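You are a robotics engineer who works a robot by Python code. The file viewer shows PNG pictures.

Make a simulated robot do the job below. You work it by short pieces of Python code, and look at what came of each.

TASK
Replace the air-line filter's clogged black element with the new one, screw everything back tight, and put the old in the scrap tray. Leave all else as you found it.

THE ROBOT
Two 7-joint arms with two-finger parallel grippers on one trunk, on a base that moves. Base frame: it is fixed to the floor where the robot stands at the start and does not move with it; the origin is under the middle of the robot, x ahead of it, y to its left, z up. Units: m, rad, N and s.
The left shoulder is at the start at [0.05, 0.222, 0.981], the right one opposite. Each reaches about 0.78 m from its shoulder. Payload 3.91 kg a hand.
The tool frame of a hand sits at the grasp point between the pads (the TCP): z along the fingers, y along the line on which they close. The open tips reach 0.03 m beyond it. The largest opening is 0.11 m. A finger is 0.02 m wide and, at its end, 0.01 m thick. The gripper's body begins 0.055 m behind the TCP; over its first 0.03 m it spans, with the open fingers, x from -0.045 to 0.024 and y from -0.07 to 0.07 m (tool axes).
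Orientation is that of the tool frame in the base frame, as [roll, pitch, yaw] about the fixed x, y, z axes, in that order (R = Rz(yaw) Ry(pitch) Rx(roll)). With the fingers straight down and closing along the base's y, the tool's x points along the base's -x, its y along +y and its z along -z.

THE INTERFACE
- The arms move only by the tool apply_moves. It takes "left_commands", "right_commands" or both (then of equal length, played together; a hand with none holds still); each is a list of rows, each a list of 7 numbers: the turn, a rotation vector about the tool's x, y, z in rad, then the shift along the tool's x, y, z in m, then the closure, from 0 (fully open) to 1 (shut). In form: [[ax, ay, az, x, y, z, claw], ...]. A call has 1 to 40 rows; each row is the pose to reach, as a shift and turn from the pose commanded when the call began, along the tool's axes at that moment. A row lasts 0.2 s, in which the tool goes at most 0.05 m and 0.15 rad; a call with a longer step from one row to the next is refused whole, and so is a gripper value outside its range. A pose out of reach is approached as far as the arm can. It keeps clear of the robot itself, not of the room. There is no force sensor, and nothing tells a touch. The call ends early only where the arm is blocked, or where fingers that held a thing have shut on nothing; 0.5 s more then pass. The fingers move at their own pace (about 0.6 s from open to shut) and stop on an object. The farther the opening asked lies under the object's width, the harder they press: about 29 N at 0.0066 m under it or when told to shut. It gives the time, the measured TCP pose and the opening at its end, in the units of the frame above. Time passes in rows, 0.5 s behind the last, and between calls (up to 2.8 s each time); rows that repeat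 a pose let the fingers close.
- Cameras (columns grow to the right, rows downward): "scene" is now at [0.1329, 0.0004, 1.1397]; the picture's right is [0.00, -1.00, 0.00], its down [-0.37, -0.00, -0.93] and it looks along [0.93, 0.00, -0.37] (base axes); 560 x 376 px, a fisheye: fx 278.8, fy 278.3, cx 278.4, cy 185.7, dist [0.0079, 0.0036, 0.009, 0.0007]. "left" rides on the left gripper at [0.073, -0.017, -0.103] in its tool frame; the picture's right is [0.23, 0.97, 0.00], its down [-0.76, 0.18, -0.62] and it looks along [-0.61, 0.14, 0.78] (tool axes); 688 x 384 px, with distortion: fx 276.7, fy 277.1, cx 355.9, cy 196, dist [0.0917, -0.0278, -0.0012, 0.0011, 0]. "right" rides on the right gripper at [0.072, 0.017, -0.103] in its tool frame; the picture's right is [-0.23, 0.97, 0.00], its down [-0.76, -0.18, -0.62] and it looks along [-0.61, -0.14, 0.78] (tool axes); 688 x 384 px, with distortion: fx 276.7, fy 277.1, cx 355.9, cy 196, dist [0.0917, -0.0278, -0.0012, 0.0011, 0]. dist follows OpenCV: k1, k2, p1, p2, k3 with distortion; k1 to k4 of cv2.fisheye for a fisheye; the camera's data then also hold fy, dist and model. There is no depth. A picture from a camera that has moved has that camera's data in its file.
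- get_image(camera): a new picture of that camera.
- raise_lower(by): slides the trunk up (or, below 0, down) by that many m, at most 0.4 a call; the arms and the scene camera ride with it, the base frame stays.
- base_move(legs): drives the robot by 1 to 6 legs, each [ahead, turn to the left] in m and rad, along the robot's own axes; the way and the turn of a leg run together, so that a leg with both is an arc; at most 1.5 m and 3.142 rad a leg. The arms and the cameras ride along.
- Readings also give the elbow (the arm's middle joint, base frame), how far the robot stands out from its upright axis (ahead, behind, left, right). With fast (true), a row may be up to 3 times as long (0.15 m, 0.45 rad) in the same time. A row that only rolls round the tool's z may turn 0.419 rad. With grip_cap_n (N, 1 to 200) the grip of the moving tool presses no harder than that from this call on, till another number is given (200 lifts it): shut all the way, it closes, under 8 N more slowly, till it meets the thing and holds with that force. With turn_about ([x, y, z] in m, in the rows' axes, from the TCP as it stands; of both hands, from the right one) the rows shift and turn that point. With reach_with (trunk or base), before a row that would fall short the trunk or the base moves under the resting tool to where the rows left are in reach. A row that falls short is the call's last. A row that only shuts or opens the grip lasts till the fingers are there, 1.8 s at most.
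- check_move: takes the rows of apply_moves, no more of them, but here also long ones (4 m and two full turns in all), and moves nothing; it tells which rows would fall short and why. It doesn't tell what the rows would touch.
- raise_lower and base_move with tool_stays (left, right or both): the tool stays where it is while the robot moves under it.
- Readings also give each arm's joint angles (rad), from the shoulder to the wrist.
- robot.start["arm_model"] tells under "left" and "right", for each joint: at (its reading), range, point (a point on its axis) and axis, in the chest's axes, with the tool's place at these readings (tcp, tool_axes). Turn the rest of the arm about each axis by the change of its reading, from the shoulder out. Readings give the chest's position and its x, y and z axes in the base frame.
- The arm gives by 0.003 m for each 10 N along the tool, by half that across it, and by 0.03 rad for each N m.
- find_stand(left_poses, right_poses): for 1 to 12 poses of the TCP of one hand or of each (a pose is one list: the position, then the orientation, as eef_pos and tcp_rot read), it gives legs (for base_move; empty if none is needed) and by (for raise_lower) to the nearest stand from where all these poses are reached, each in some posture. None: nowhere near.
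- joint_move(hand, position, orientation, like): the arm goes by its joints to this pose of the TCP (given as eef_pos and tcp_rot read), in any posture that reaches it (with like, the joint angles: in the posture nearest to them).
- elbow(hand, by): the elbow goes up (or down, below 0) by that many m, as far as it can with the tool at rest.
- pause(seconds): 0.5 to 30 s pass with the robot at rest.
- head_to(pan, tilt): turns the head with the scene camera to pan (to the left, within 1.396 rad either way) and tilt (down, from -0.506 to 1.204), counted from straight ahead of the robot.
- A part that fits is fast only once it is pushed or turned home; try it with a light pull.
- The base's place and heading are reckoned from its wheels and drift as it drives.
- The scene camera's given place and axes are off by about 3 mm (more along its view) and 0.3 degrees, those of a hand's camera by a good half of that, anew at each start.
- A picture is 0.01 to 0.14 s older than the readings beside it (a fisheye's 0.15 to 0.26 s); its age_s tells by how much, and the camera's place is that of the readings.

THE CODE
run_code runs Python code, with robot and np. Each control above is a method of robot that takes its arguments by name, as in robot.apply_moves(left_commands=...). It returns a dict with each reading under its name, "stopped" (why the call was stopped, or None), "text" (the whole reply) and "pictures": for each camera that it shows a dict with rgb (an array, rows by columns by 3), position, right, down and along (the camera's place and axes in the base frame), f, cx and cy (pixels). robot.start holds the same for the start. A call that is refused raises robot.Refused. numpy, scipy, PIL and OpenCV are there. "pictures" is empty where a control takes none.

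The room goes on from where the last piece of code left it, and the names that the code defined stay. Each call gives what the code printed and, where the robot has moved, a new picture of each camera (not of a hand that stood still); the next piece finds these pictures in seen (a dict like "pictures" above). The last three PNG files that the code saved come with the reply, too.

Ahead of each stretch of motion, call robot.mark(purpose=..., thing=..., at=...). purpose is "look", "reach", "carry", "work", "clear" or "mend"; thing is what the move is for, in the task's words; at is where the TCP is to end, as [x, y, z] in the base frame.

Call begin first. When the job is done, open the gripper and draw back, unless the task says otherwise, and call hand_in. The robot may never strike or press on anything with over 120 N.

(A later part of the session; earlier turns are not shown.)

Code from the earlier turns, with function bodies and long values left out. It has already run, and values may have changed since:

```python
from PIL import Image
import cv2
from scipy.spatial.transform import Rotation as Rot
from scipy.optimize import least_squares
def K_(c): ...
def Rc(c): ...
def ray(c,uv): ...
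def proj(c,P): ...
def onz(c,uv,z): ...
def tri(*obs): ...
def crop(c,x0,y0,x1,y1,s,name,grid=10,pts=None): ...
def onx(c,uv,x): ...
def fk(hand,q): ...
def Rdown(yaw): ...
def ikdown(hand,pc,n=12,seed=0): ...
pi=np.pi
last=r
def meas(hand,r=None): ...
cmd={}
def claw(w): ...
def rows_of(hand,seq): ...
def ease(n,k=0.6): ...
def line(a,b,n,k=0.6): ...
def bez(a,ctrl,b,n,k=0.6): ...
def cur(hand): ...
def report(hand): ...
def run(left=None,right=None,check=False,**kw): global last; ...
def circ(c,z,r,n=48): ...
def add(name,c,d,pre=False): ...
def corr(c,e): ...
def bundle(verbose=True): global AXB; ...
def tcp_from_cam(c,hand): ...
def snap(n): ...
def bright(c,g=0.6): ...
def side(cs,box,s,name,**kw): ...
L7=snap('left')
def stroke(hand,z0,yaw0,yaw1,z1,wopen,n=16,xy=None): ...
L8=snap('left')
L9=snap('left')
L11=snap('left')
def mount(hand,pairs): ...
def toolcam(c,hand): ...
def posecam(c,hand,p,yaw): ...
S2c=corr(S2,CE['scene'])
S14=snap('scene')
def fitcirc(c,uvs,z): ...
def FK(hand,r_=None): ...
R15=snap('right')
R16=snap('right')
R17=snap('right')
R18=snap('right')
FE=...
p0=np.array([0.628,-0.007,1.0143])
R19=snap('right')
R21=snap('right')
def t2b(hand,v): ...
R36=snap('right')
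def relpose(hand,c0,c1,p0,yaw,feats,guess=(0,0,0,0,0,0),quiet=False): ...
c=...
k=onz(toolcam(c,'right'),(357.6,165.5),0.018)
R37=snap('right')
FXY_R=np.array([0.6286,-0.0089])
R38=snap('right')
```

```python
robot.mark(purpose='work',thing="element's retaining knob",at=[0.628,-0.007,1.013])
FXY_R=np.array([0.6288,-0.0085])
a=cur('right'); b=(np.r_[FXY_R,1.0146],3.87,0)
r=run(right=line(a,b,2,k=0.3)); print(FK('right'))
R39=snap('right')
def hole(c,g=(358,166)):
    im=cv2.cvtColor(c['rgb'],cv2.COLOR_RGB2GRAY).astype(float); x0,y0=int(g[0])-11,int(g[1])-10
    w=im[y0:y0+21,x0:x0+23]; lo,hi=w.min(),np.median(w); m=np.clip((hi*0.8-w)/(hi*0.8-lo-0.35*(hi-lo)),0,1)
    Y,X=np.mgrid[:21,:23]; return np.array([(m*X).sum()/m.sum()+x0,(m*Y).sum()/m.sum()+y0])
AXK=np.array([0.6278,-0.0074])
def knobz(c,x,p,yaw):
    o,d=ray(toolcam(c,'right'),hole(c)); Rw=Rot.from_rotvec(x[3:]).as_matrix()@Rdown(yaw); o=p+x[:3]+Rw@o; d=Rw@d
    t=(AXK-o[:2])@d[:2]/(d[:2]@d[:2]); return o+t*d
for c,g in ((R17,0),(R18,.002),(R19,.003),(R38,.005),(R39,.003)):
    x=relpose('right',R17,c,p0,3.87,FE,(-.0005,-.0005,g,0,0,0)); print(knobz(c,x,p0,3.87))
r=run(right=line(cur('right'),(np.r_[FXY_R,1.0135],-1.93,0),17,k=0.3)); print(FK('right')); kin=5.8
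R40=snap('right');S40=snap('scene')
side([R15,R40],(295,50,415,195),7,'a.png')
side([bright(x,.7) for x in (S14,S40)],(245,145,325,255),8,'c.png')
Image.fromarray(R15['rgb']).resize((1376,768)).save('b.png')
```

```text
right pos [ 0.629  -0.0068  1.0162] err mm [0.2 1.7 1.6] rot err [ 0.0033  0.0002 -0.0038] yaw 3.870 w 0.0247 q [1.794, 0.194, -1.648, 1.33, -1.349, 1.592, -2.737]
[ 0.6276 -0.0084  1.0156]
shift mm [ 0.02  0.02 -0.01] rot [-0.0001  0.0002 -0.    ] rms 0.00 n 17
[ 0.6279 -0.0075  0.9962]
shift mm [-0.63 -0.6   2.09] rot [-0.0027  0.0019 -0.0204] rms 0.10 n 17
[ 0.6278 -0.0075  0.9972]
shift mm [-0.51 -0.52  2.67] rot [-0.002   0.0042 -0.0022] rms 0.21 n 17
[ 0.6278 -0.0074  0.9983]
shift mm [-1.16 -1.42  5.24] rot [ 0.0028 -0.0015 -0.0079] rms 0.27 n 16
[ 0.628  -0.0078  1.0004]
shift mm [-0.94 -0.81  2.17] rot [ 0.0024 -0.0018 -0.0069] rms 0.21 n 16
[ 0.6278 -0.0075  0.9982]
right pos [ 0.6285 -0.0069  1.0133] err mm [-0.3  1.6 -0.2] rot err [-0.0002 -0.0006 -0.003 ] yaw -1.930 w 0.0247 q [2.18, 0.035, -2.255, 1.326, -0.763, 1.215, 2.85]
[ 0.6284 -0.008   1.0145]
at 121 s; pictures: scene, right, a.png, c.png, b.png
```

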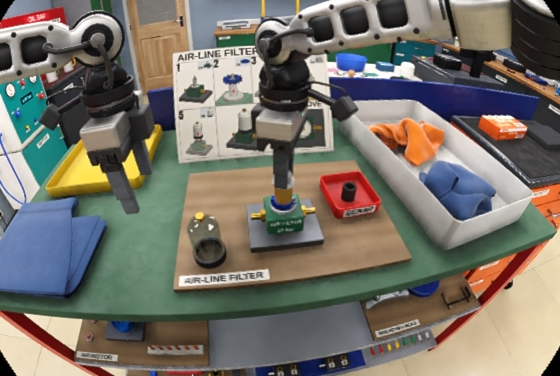

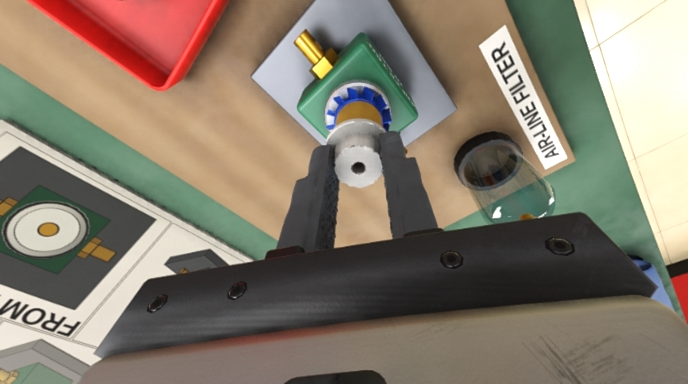

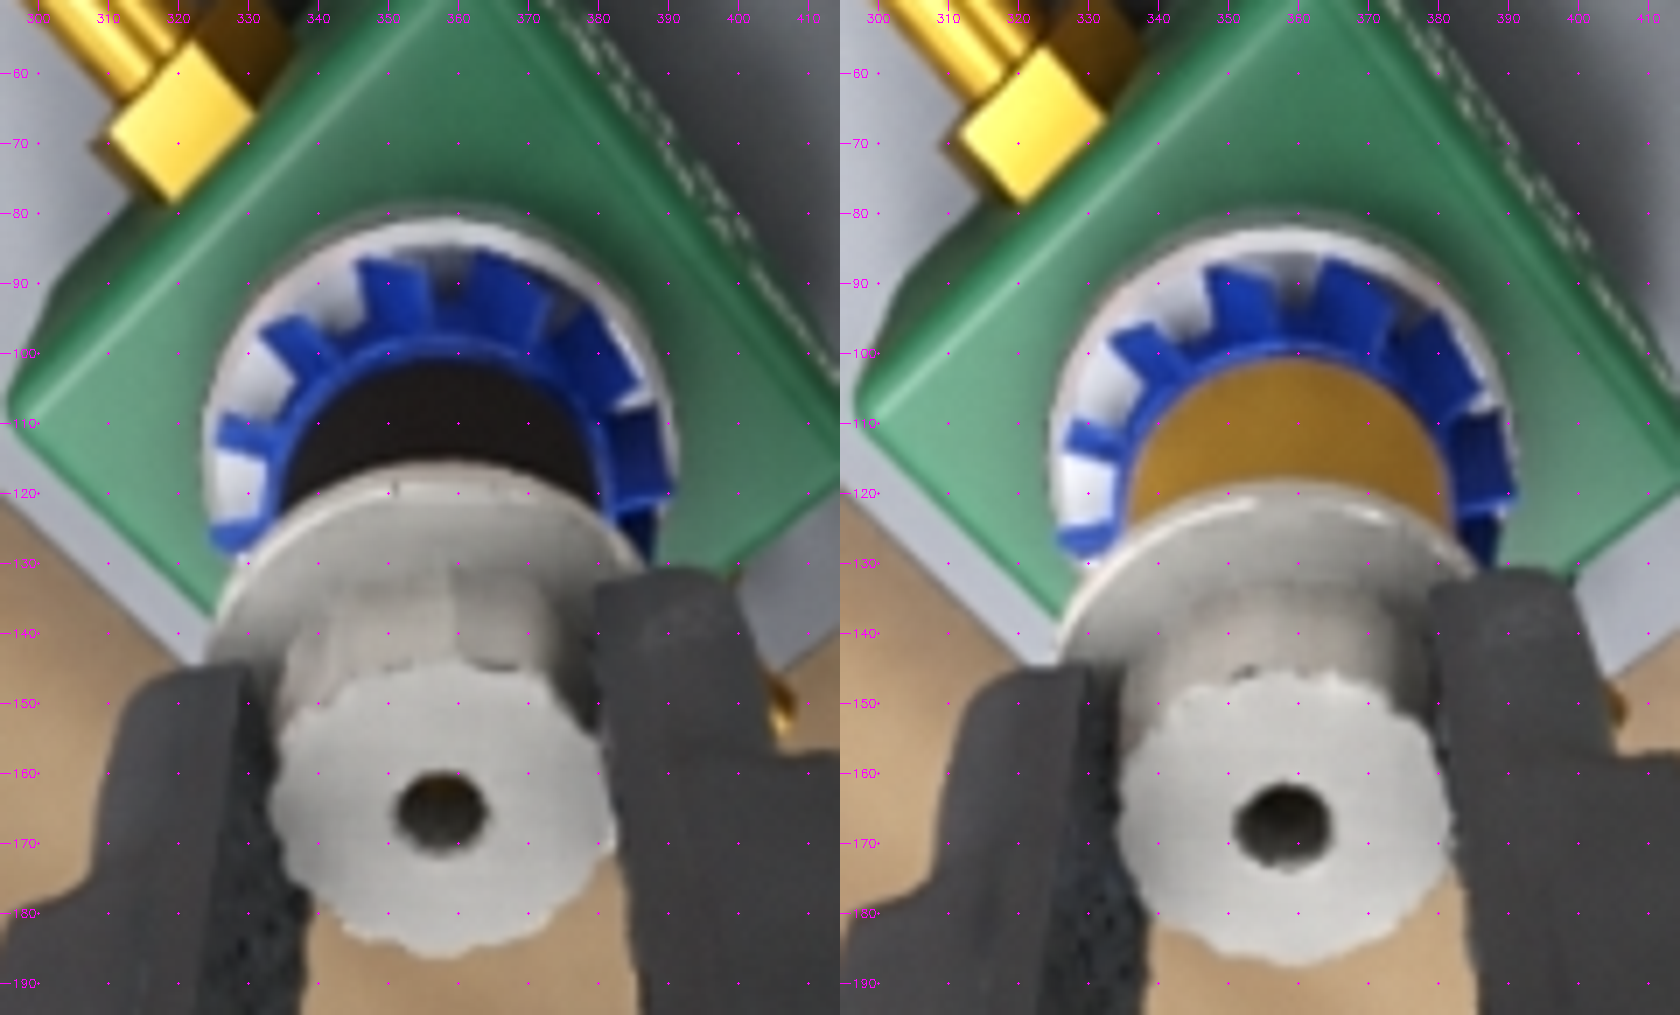

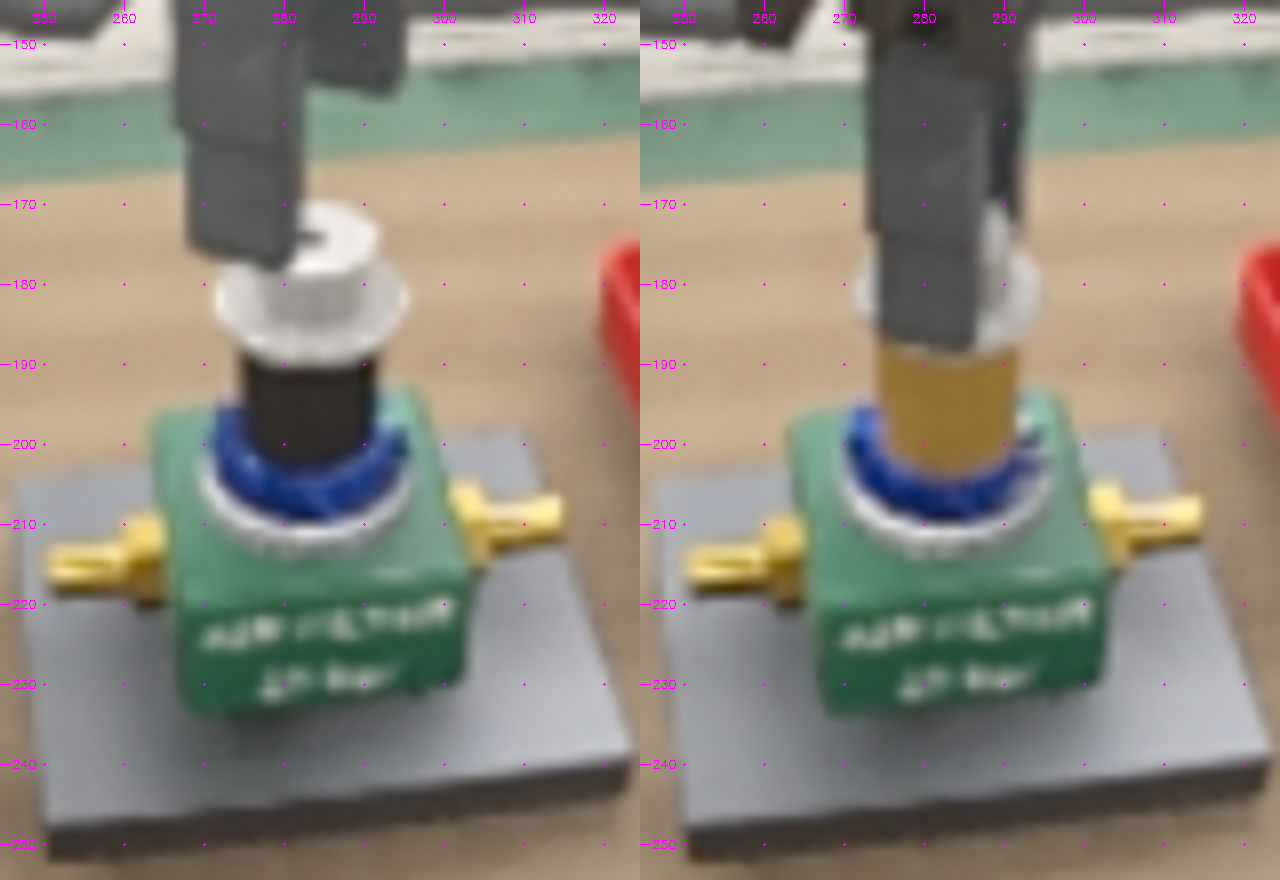

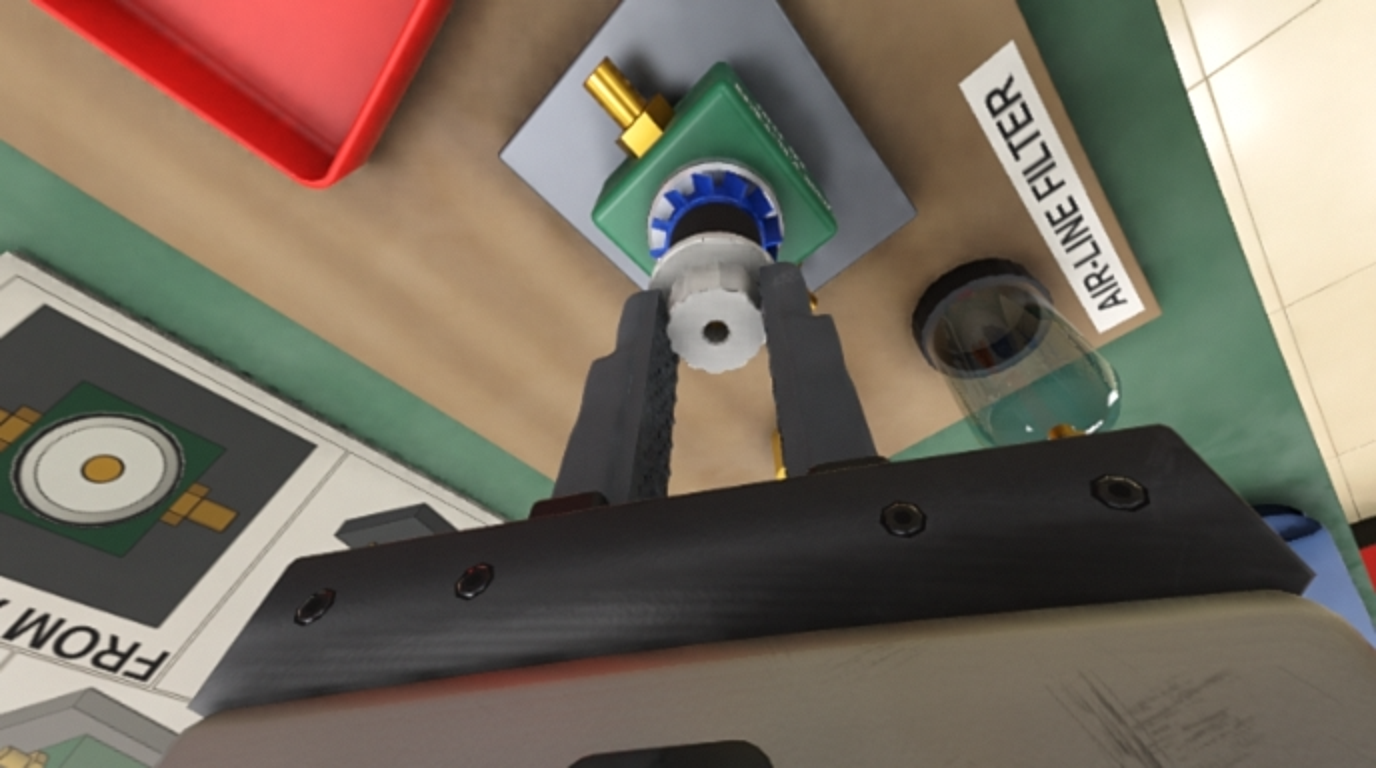

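```python
FB=[(251,78,.888),(457,106,.888),(300,35,.91),(320,76,.915),(298,108,.929),(417,114,.929),(362,33,.89)]
FO=[(481,42,.872),(506,21,.872),(550,165,.872),(571,155,.872),(159,91,.897),(51,234,.92),(157,222,.875),(22,154,.875),(115,258,.91),(510,65,.872),(545,135,.872)]
p15=np.array([0.628,-0.007,1.0133])
k15=p15+Rdown(-1.93)@onz(toolcam(R15,'right'),hole(R15),0.018); print(k15)
def knob_rel(c,dyaw=0):
    global AXK
    AXK=k15[:2]
    x=relpose('right',R15,c,p15,-1.93,FB+FO,(0,0,0,0,0,dyaw)); print('knob above seat mm',np.round((knobz(c,x,p15,-1.93)-k15)*1e3,2))
knob_rel(R15);knob_rel(R16,0.4);knob_rel(R40)
```

```text
[ 0.6281 -0.0075  0.9953]
shift mm [0. 0. 0.] rot [0. 0. 0.] rms 0.00 n 18
knob above seat mm [-0.  0.  0.]
shift mm [0.01 0.33 0.53] rot [-0.0044  0.002   0.394 ] rms 0.45 n 12
knob above seat mm [ 0.   -0.    1.05]
shift mm [-0.57 -1.18  2.12] rot [ 0.0003 -0.0013  0.0183] rms 0.10 n 18
knob above seat mm [-0.02  0.01  1.88]
at 121 s; pictures: none, as the robot has not moved
```

```python
FXY_R=np.array([0.6288,-0.0082])
r=run(right=stroke('right',1.015,3.87,-1.93,1.0135,0.038,xy=FXY_R)); kin+=5.8; print(FK('right'))
R41=snap('right');S41=snap('scene'); knob_rel(R41)
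side([R15,R41],(295,50,415,195),7,'a.png')
```

```text
right pos [ 0.6273 -0.0067  1.0145] err mm [-1.5  1.5  1. ] rot err [-0.0017  0.0011 -0.    ] yaw -1.930 w 0.0247 q [2.169, 0.044, -2.232, 1.326, -0.789, 1.23, 2.857]
[ 0.628  -0.0078  1.0153]
shift mm [-0.45 -0.82  1.34] rot [-0.0022 -0.0004  0.0073] rms 0.11 n 18
knob above seat mm [-0.09  0.06  1.22]
at 129 s; pictures: scene, a.png
```

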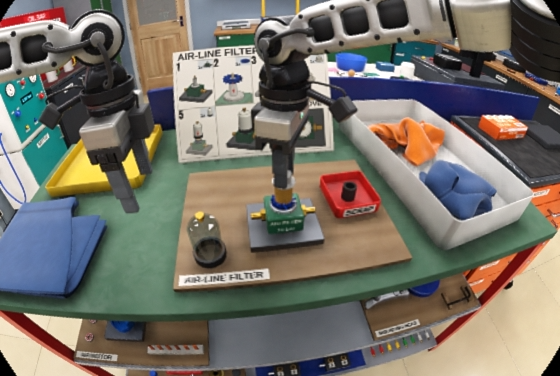

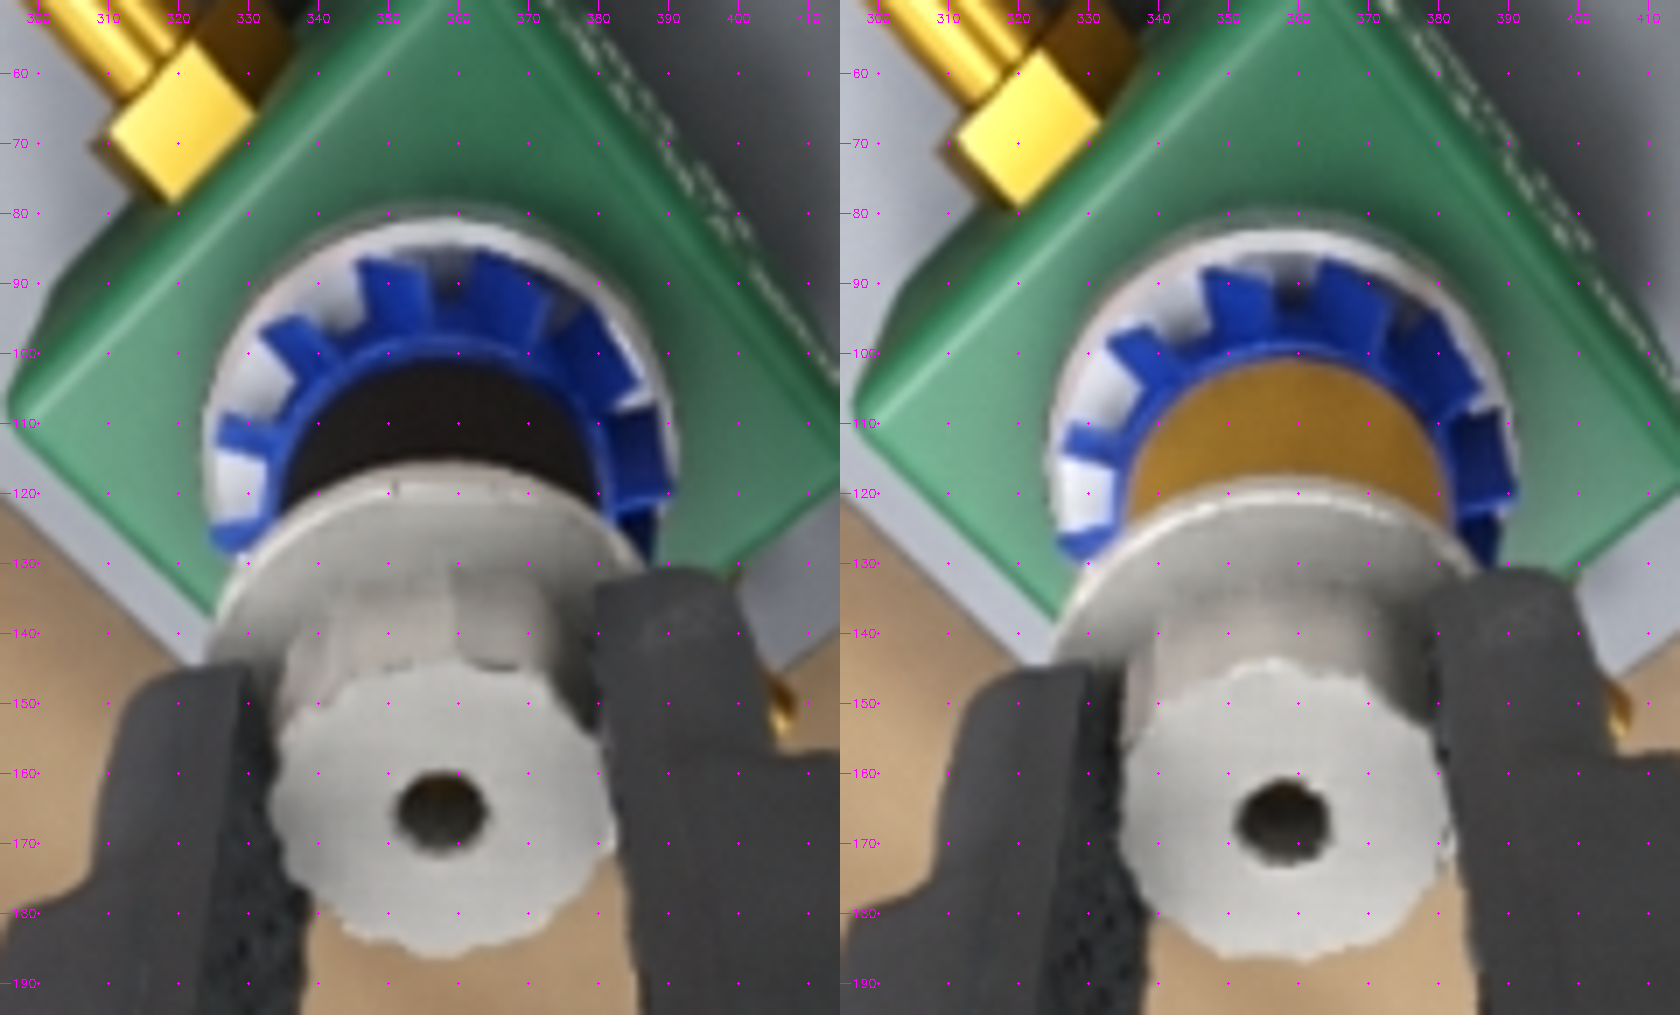

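```python
def track(c0,c1,uvs,W=5,Sx=8):
    def nrm(c):
        g=np.log(cv2.cvtColor(c['rgb'],cv2.COLOR_RGB2GRAY).astype(np.float32)+15); return cv2.resize(g,None,fx=8,fy=8,interpolation=cv2.INTER_CUBIC)
    g0,g1=nrm(c0),nrm(c1); out=[]
    for u,v in uvs:
        T=g0[(v-W)*8:(v+W+1)*8,(u-W)*8:(u+W+1)*8]; I=g1[(v-W-Sx)*8:(v+W+Sx+1)*8,(u-W-Sx)*8:(u+W+Sx+1)*8]
        _,mv,_,ml=cv2.minMaxLoc(cv2.matchTemplate(I,T,cv2.TM_CCOEFF_NORMED)); out.append(np.array(ml)/8-Sx)
    return np.array(out)
PC=[(250,247),(323,239),(246,204),(309,199)]
def bodyturn(c,ref=None):
    ref=ref or S14
    d=track(ref,c,PC)-track(ref,c,[(174,286),(410,259),(269,270),(322,177)]).mean(0)
    A=np.array([onz(S2c,u,.888)[:2] for u in PC]); B=np.array([onz(S2c,np.array(u)+e,.888)[:2] for u,e in zip(PC,d)])
    a,b=A-A.mean(0),B-B.mean(0); th=np.arctan2((a[:,0]*b[:,1]-a[:,1]*b[:,0]).sum(),(a*b).sum())
    print('body turn %.3f'%th,'shift mm',np.round((B.mean(0)-A.mean(0))*1e3,1)); return th
bodyturn(S41)
r=run(right=stroke('right',1.014,3.87,-1.93,1.0128,0.038,xy=FXY_R)); kin+=5.8; print(FK('right'))
R42=snap('right');S42=snap('scene'); knob_rel(R42); bodyturn(S42)
side([R15,R42],(295,50,415,195),7,'a.png')
```

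```text
body turn -0.003 shift mm [0.9 0.4]
right pos [ 0.6278 -0.0062  1.0125] err mm [-1.   2.  -0.3] rot err [-0.0019  0.0035 -0.002 ] yaw -1.930 w 0.0247 q [2.155, 0.051, -2.22, 1.326, -0.806, 1.232, 2.871]
[ 0.6284 -0.008   1.0125]
shift mm [-0.51 -1.16 -0.16] rot [-0.0001 -0.0009  0.0092] rms 0.13 n 18
knob above seat mm [-0.06  0.04  0.06]
body turn -0.005 shift mm [0.8 0.7]
at 138 s; pictures: scene, a.png
```

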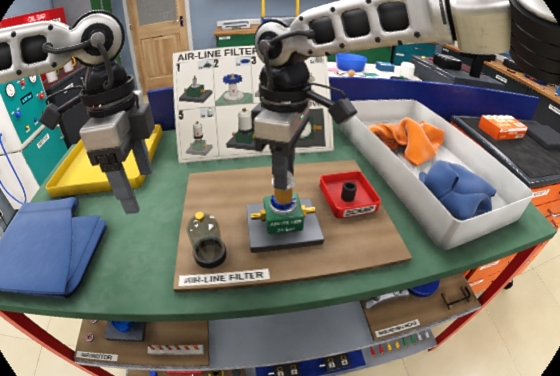

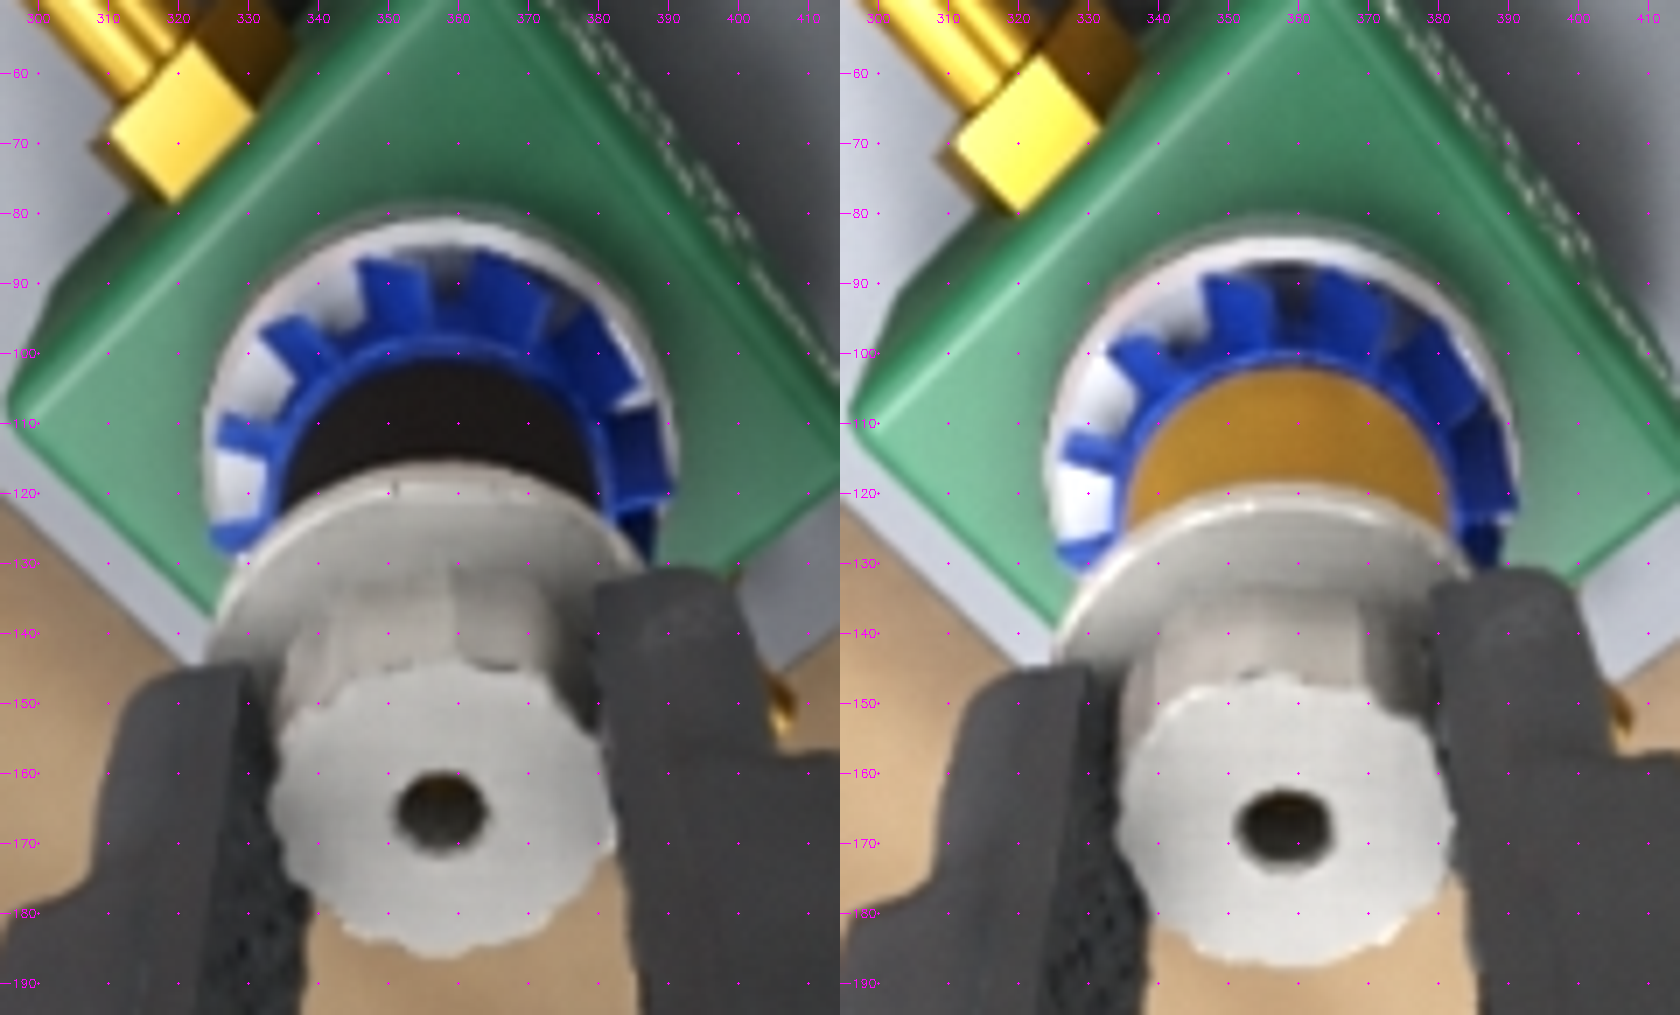

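```python
def yawerr(hand):
    return Rot.from_matrix(meas(hand)[1]@cmd[hand]['R'].T).as_rotvec()[2]
def yawerrFK(hand):
    return Rot.from_matrix(fk(hand,last[hand+'_joint angles'])[1]@cmd[hand]['R'].T).as_rotvec()[2]
r=run(right=stroke('right',1.0136,1.2,0.75,1.0134,0.038,xy=FXY_R)); kin+=0.45
TI=[snap('right')]; th=bodyturn(snap('scene')); print(yawerrFK('right'))
for i in range(4):
    if th<-0.025 or yawerr('right')>0.014: break
    a=cur('right'); r=run(right=line(a,(a[0],a[1]-0.3,0),2,k=0)); kin+=0.3
    TI.append(snap('right')); th=bodyturn(snap('scene')); print(kin,yawerrFK('right'))
side(TI,(325,120,392,195),5,'a.png',grid=0)
```

```text
right pos [ 0.628  -0.006   1.0149] err mm [-0.8  2.2  1.5] rot err [-0.0011  0.0017 -0.    ] yaw 0.750 w 0.0247 q [1.939, 0.162, -1.873, 1.326, -1.159, 1.445, 0.332]
body turn 0.001 shift mm [0.5 0.1]
-0.0007761443522223306
right pos [ 0.628  -0.006   1.0149] err mm [-0.8  2.2  1.5] rot err [-0.0041  0.0002  0.003 ] yaw 0.450 w 0.0247 q [1.955, 0.157, -1.897, 1.326, -1.134, 1.428, 0.623]
body turn -0.001 shift mm [0.4 0.1]
18.15 0.0007514104658639812
right pos [ 0.628  -0.006   1.0148] err mm [-0.8  2.2  1.4] rot err [-0.0009  0.0019  0.001 ] yaw 0.150 w 0.0247 q [1.972, 0.15, -1.925, 1.326, -1.108, 1.412, 0.915]
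body turn -0.001 shift mm [0.6 0.2]
18.45 0.0006038261218290163
right pos [ 0.628  -0.006   1.0148] err mm [-0.8  2.2  1.4] rot err [-0.0001  0.0031  0.    ] yaw -0.150 w 0.0247 q [1.991, 0.143, -1.955, 1.326, -1.08, 1.393, 1.206]
body turn -0.001 shift mm [0.7 0. ]
18.75 -0.000696892244379766
right pos [ 0.6278 -0.0059  1.0147] err mm [-1.   2.3  1.3] rot err [ 0.001  -0.0016  0.002 ] yaw -0.450 w 0.0244 q [2.026, 0.133, -2.005, 1.332, -1.031, 1.356, 1.487]
body turn -0.001 shift mm [0.4 0.2]
19.05 0.0017452867254604948
at 144 s; pictures: scene, right, a.png
```

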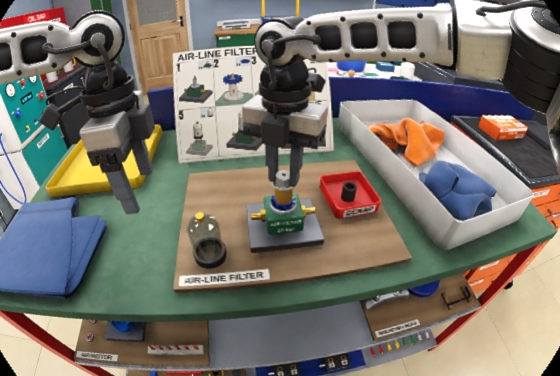

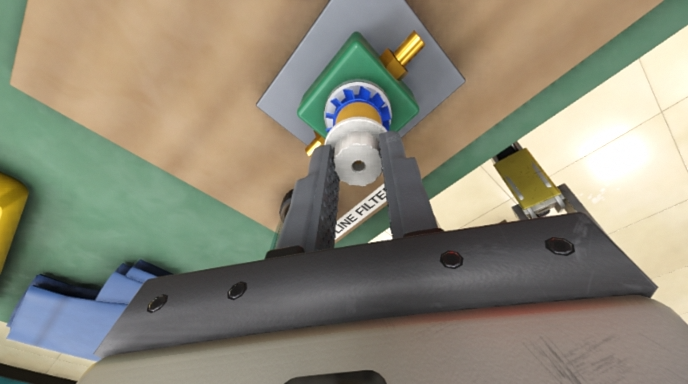

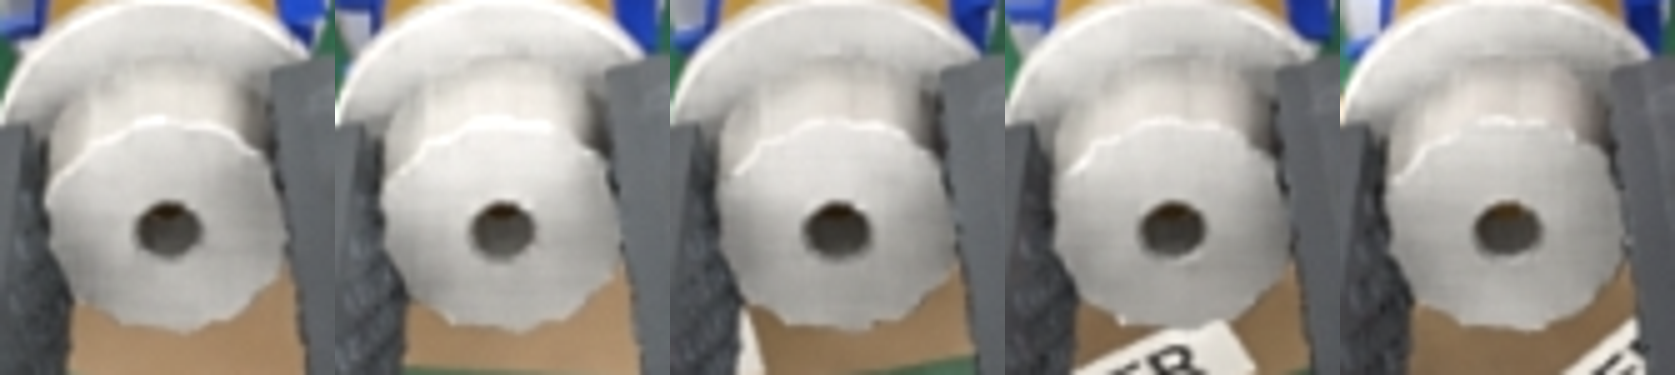

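```python
def polar(c,hand,cen,z,r0,r1,nr=60,nt=720):
    tc=toolcam(c,hand); t=np.linspace(0,2*pi,nt,endpoint=False); rr=np.linspace(r0,r1,nr)
    P=np.stack([cen[0]+rr[:,None]*np.cos(t),cen[1]+rr[:,None]*np.sin(t),np.full((nr,nt),z)],-1).reshape(-1,3)
    u=proj(tc,P).reshape(nr,nt,2).astype(np.float32); return cv2.remap(c['rgb'],u[...,0],u[...,1],cv2.INTER_CUBIC)
def kpol(c): return polar(c,'right',onz(toolcam(c,'right'),hole(c),.018),.018,.0105,.0145,90,1440)
Image.fromarray(np.vstack([kpol(c) for c in TI+[seen['right']]])).save('a.png')
side(TI[2:],(328,138,388,192),10,'b.png',grid=0)
```

```text
at 144 s; pictures: a.png, b.png
```

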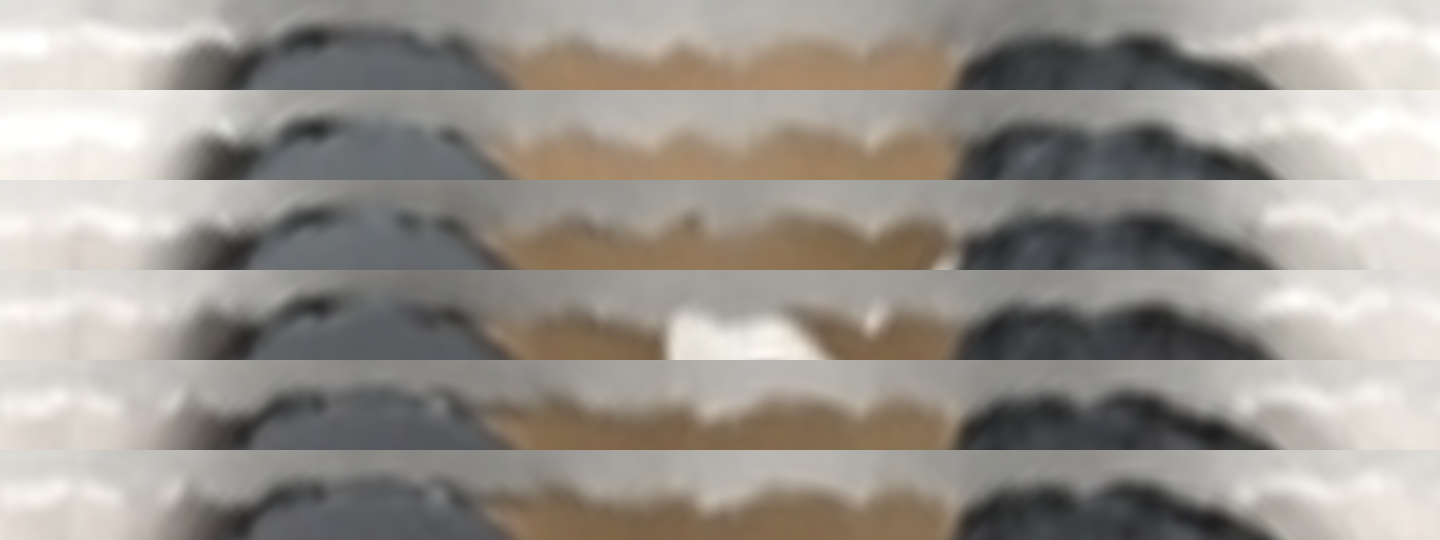

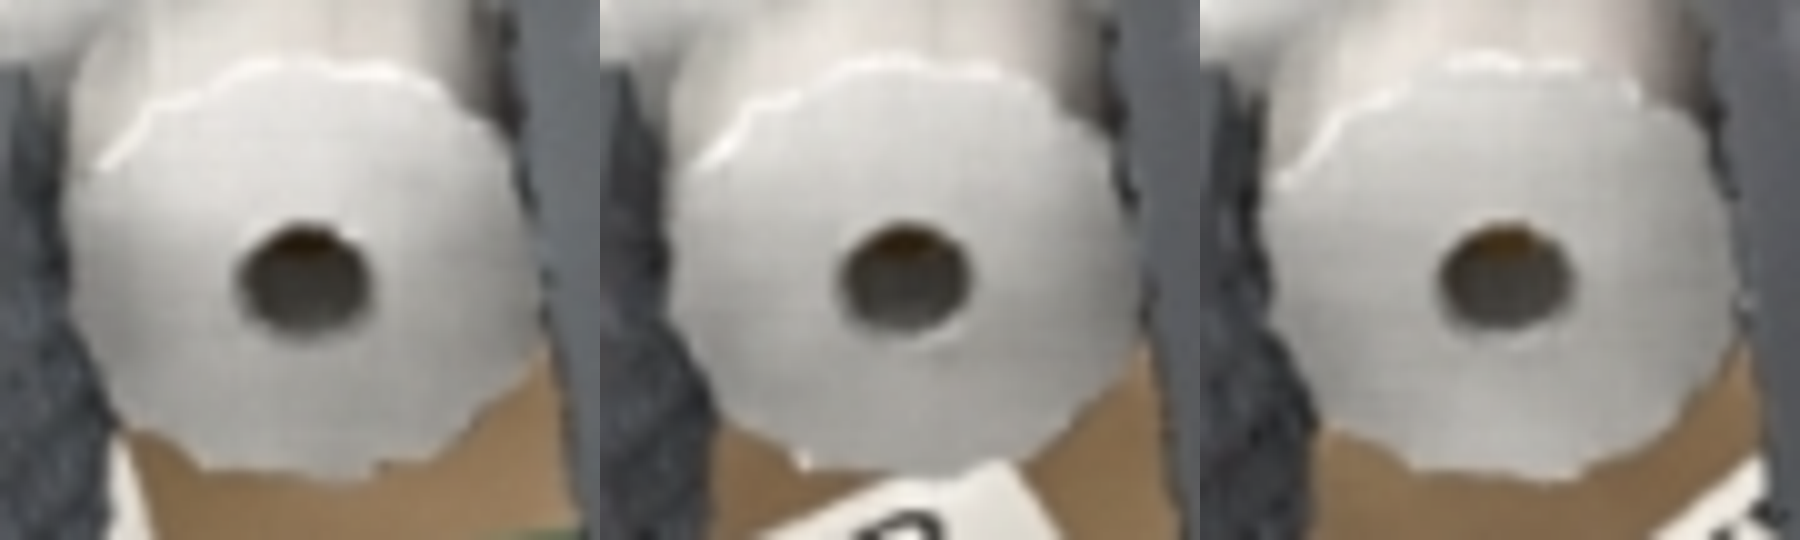

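```python
a=cur('right'); r=run(right=line(a,(a[0],a[1]-0.26,0),2,k=0)); kin+=0.26
TI.append(snap('right')); th=bodyturn(snap('scene')); print(kin,yawerrFK('right'))
Image.fromarray(np.vstack([kpol(c) for c in TI[2:]])).save('a.png')
side(TI[3:],(328,138,388,192),10,'b.png',grid=0)
```

```text
right pos [ 0.6284 -0.0055  1.0135] err mm [-0.4  2.7  0.1] rot err [ 0.0013 -0.0024  0.007 ] yaw -0.710 w 0.0244 q [2.049, 0.124, -2.035, 1.339, -1.005, 1.332, 1.737]
body turn -0.000 shift mm [0.5 0.5]
19.310000000000002 0.006430302279713309
at 145 s; pictures: scene, right, a.png, b.png
```

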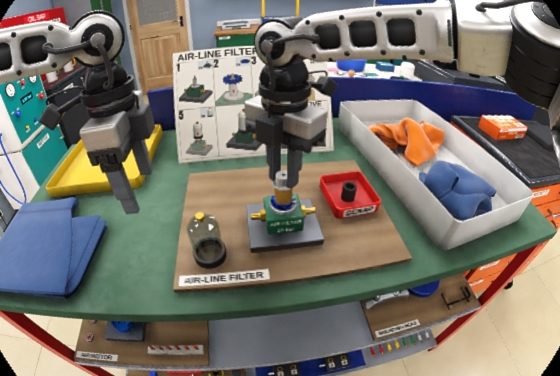

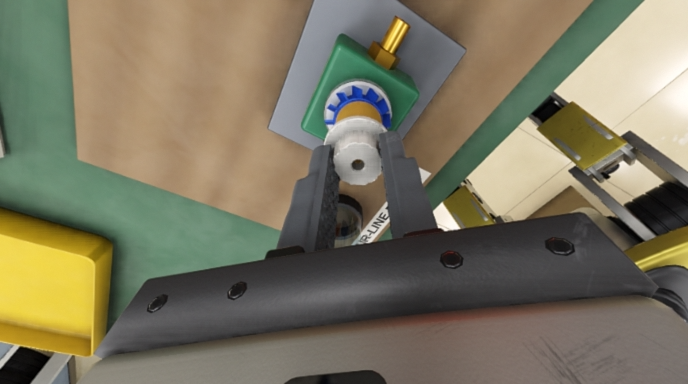

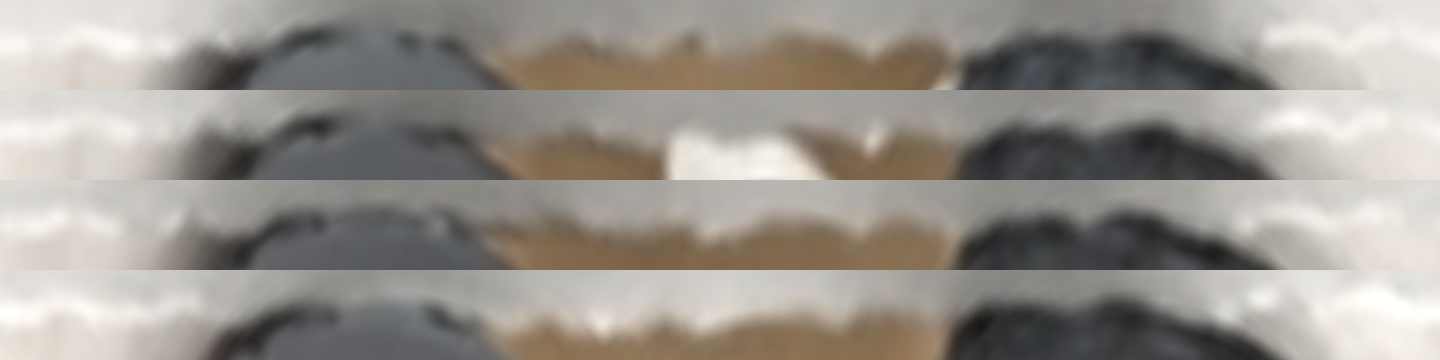

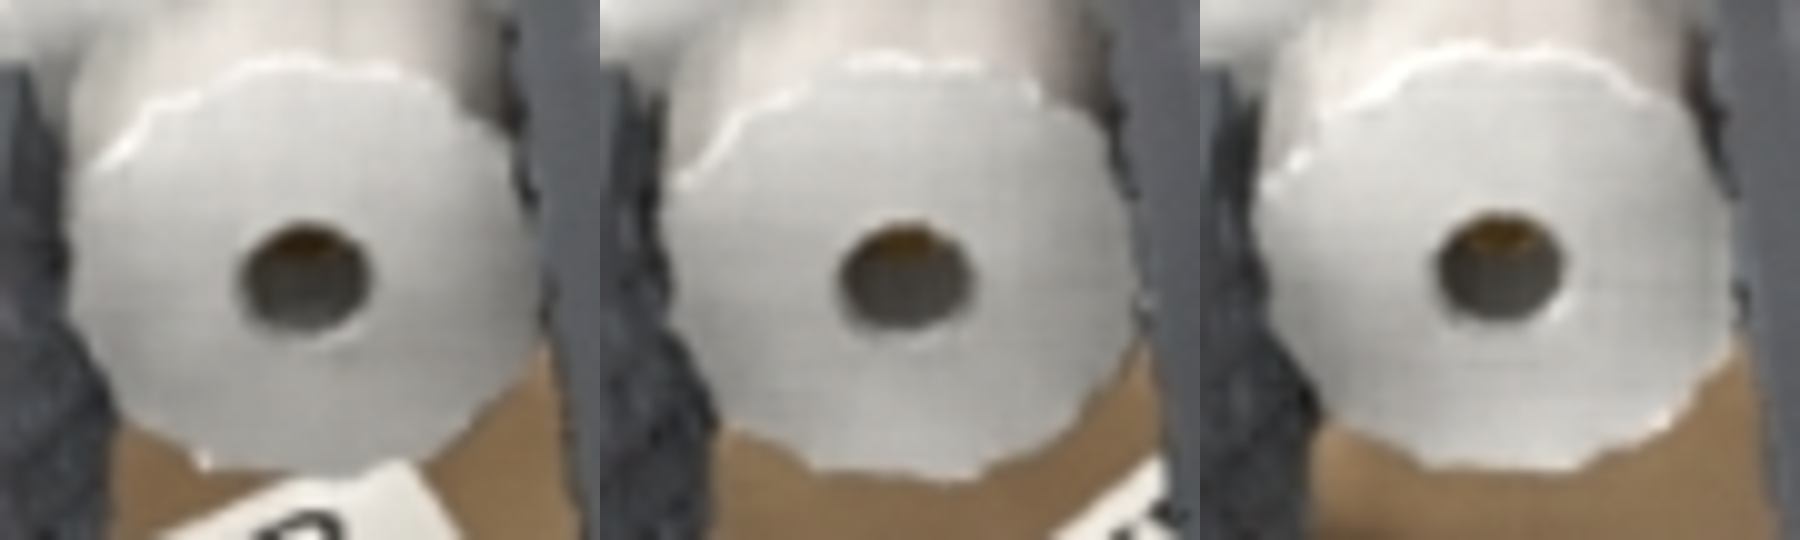

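```python
def edgeprof(c,hand='right',z=.018,g=(358,166)):
    P=polar(c,hand,onz(toolcam(c,hand),hole(c,g),z),z,.0100,.0150,100,720).astype(float)
    P=cv2.GaussianBlur(P,(0,0),2); G=np.linalg.norm(np.gradient(P,axis=0),axis=2)**3
    return 10+5*(G*np.linspace(0,1,100)[:,None]).sum(0)/G.sum(0)
t=np.linspace(0,2*pi,720,endpoint=False)
def harm(e,n,mask):
    A=np.c_[np.cos(n*t),np.sin(n*t),np.ones(720),np.cos(t),np.sin(t)][mask]; s=np.linalg.lstsq(A,e[mask],rcond=None)[0]
    return np.hypot(s[0],s[1]),np.arctan2(s[1],s[0])/n
far=(t>2.15)&(t<4.15)
for c,g,z in ((L7,(356,193),-.0085),(L8,(356,192),-.008),(L9,(356,188),-.005),(L11,(356,178),.001)):
    e=edgeprof(c,'left',z,g); print([round(harm(e,n,(t>1.7)&(t<4.3))[0],2) for n in range(8,26)])
for c in TI+[seen['right']]:
    e=edgeprof(c); print(np.round(harm(e,12,far),3),np.round(harm(e,12,(t>4.1)&(t<5.5)),3),np.round(harm(e,12,(t>5.4)|(t<.8)),3))
im=np.full((700,1440,3),255,np.uint8)
for i,c in enumerate(TI):
    e=edgeprof(c); cv2.polylines(im,[np.c_[np.arange(720)*2,60+i*110-(e-12.7)*80].astype(np.int32)],False,(0,0,0))
Image.fromarray(im).save('a.png')
```

```text
[np.float64(0.04), np.float64(0.1), np.float64(0.05), np.float64(0.12), np.float64(0.25), np.float64(0.24), np.float64(0.12), np.float64(0.03), np.float64(0.05), np.float64(0.01), np.float64(0.04), np.float64(0.04), np.float64(0.01), np.float64(0.06), np.float64(0.07), np.float64(0.04), np.float64(0.0), np.float64(0.02)]
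[np.float64(0.04), np.float64(0.07), np.float64(0.02), np.float64(0.13), np.float64(0.24), np.float64(0.23), np.float64(0.11), np.float64(0.02), np.float64(0.08), np.float64(0.07), np.float64(0.05), np.float64(0.05), np.float64(0.01), np.float64(0.04), np.float64(0.07), np.float64(0.06), np.float64(0.03), np.float64(0.02)]
[np.float64(0.04), np.float64(0.09), np.float64(0.08), np.float64(0.12), np.float64(0.24), np.float64(0.24), np.float64(0.11), np.float64(0.04), np.float64(0.07), np.float64(0.05), np.float64(0.06), np.float64(0.05), np.float64(0.01), np.float64(0.04), np.float64(0.06), np.float64(0.05), np.float64(0.04), np.float64(0.05)]
[np.float64(0.04), np.float64(0.08), np.float64(0.06), np.float64(0.12), np.float64(0.21), np.float64(0.2), np.float64(0.12), np.float64(0.05), np.float64(0.03), np.float64(0.04), np.float64(0.05), np.float64(0.02), np.float64(0.02), np.float64(0.03), np.float64(0.04), np.float64(0.05), np.float64(0.06), np.float64(0.05)]
[0.286 0.086] [0.264 0.014] [0.242 0.133]
[0.398 0.104] [0.212 0.03 ] [0.18  0.122]
[0.31  0.086] [0.167 0.044] [0.18  0.172]
[0.422 0.142] [0.199 0.068] [0.176 0.136]
[0.318 0.038] [ 0.24  -0.007] [0.078 0.055]
[ 0.263 -0.025] [ 0.251 -0.075] [ 0.362 -0.055]
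[ 0.261 -0.027] [ 0.247 -0.075] [ 0.344 -0.054]
at 145 s; pictures: a.png
```

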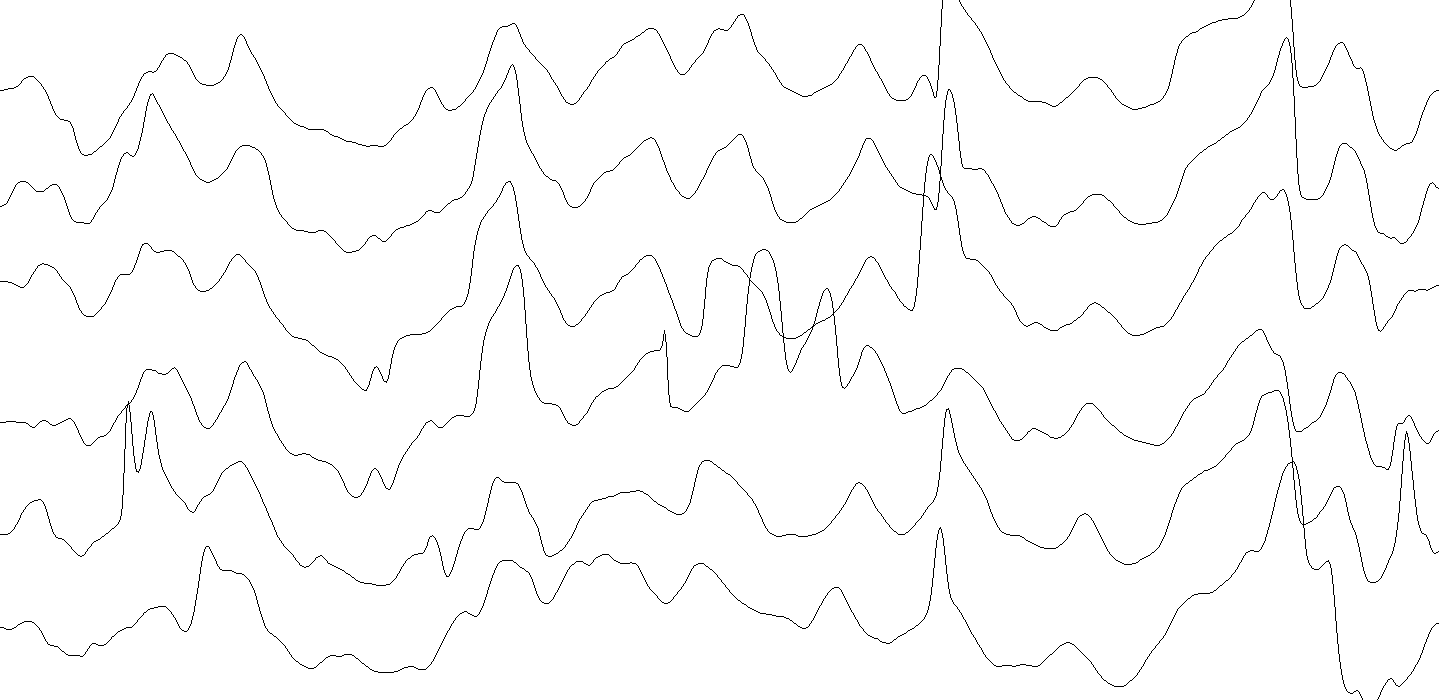

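```python
def phases(c):
    e=edgeprof(c); print(np.round(harm(e,12,far),3),np.round(harm(e,12,(t>4.1)&(t<5.5)),3),np.round(harm(e,12,(t>5.4)|(t<.8)),3))
a=cur('right'); r=run(right=line(a,(a[0],a[1]-0.24,0),2,k=0)); kin+=0.24
TI.append(snap('right')); th=bodyturn(snap('scene')); print(kin,yawerrFK('right')); phases(TI[-1])
Image.fromarray(np.vstack([kpol(c) for c in TI[2:]])).save('a.png')
side(TI[-3:],(328,138,388,192),10,'b.png',grid=0)
```

```text
right pos [ 0.6279 -0.0051  1.0125] err mm [-0.9  3.1 -0.9] rot err [0.0034 0.0005 0.014 ] yaw -0.950 w 0.0243 q [2.063, 0.112, -2.063, 1.332, -0.972, 1.321, 1.953]
body turn -0.002 shift mm [0.6 0.1]
19.55 0.014466451660741985
[ 0.333 -0.093] [ 0.232 -0.144] [ 0.357 -0.135]
at 146 s; pictures: scene, right, a.png, b.png
```

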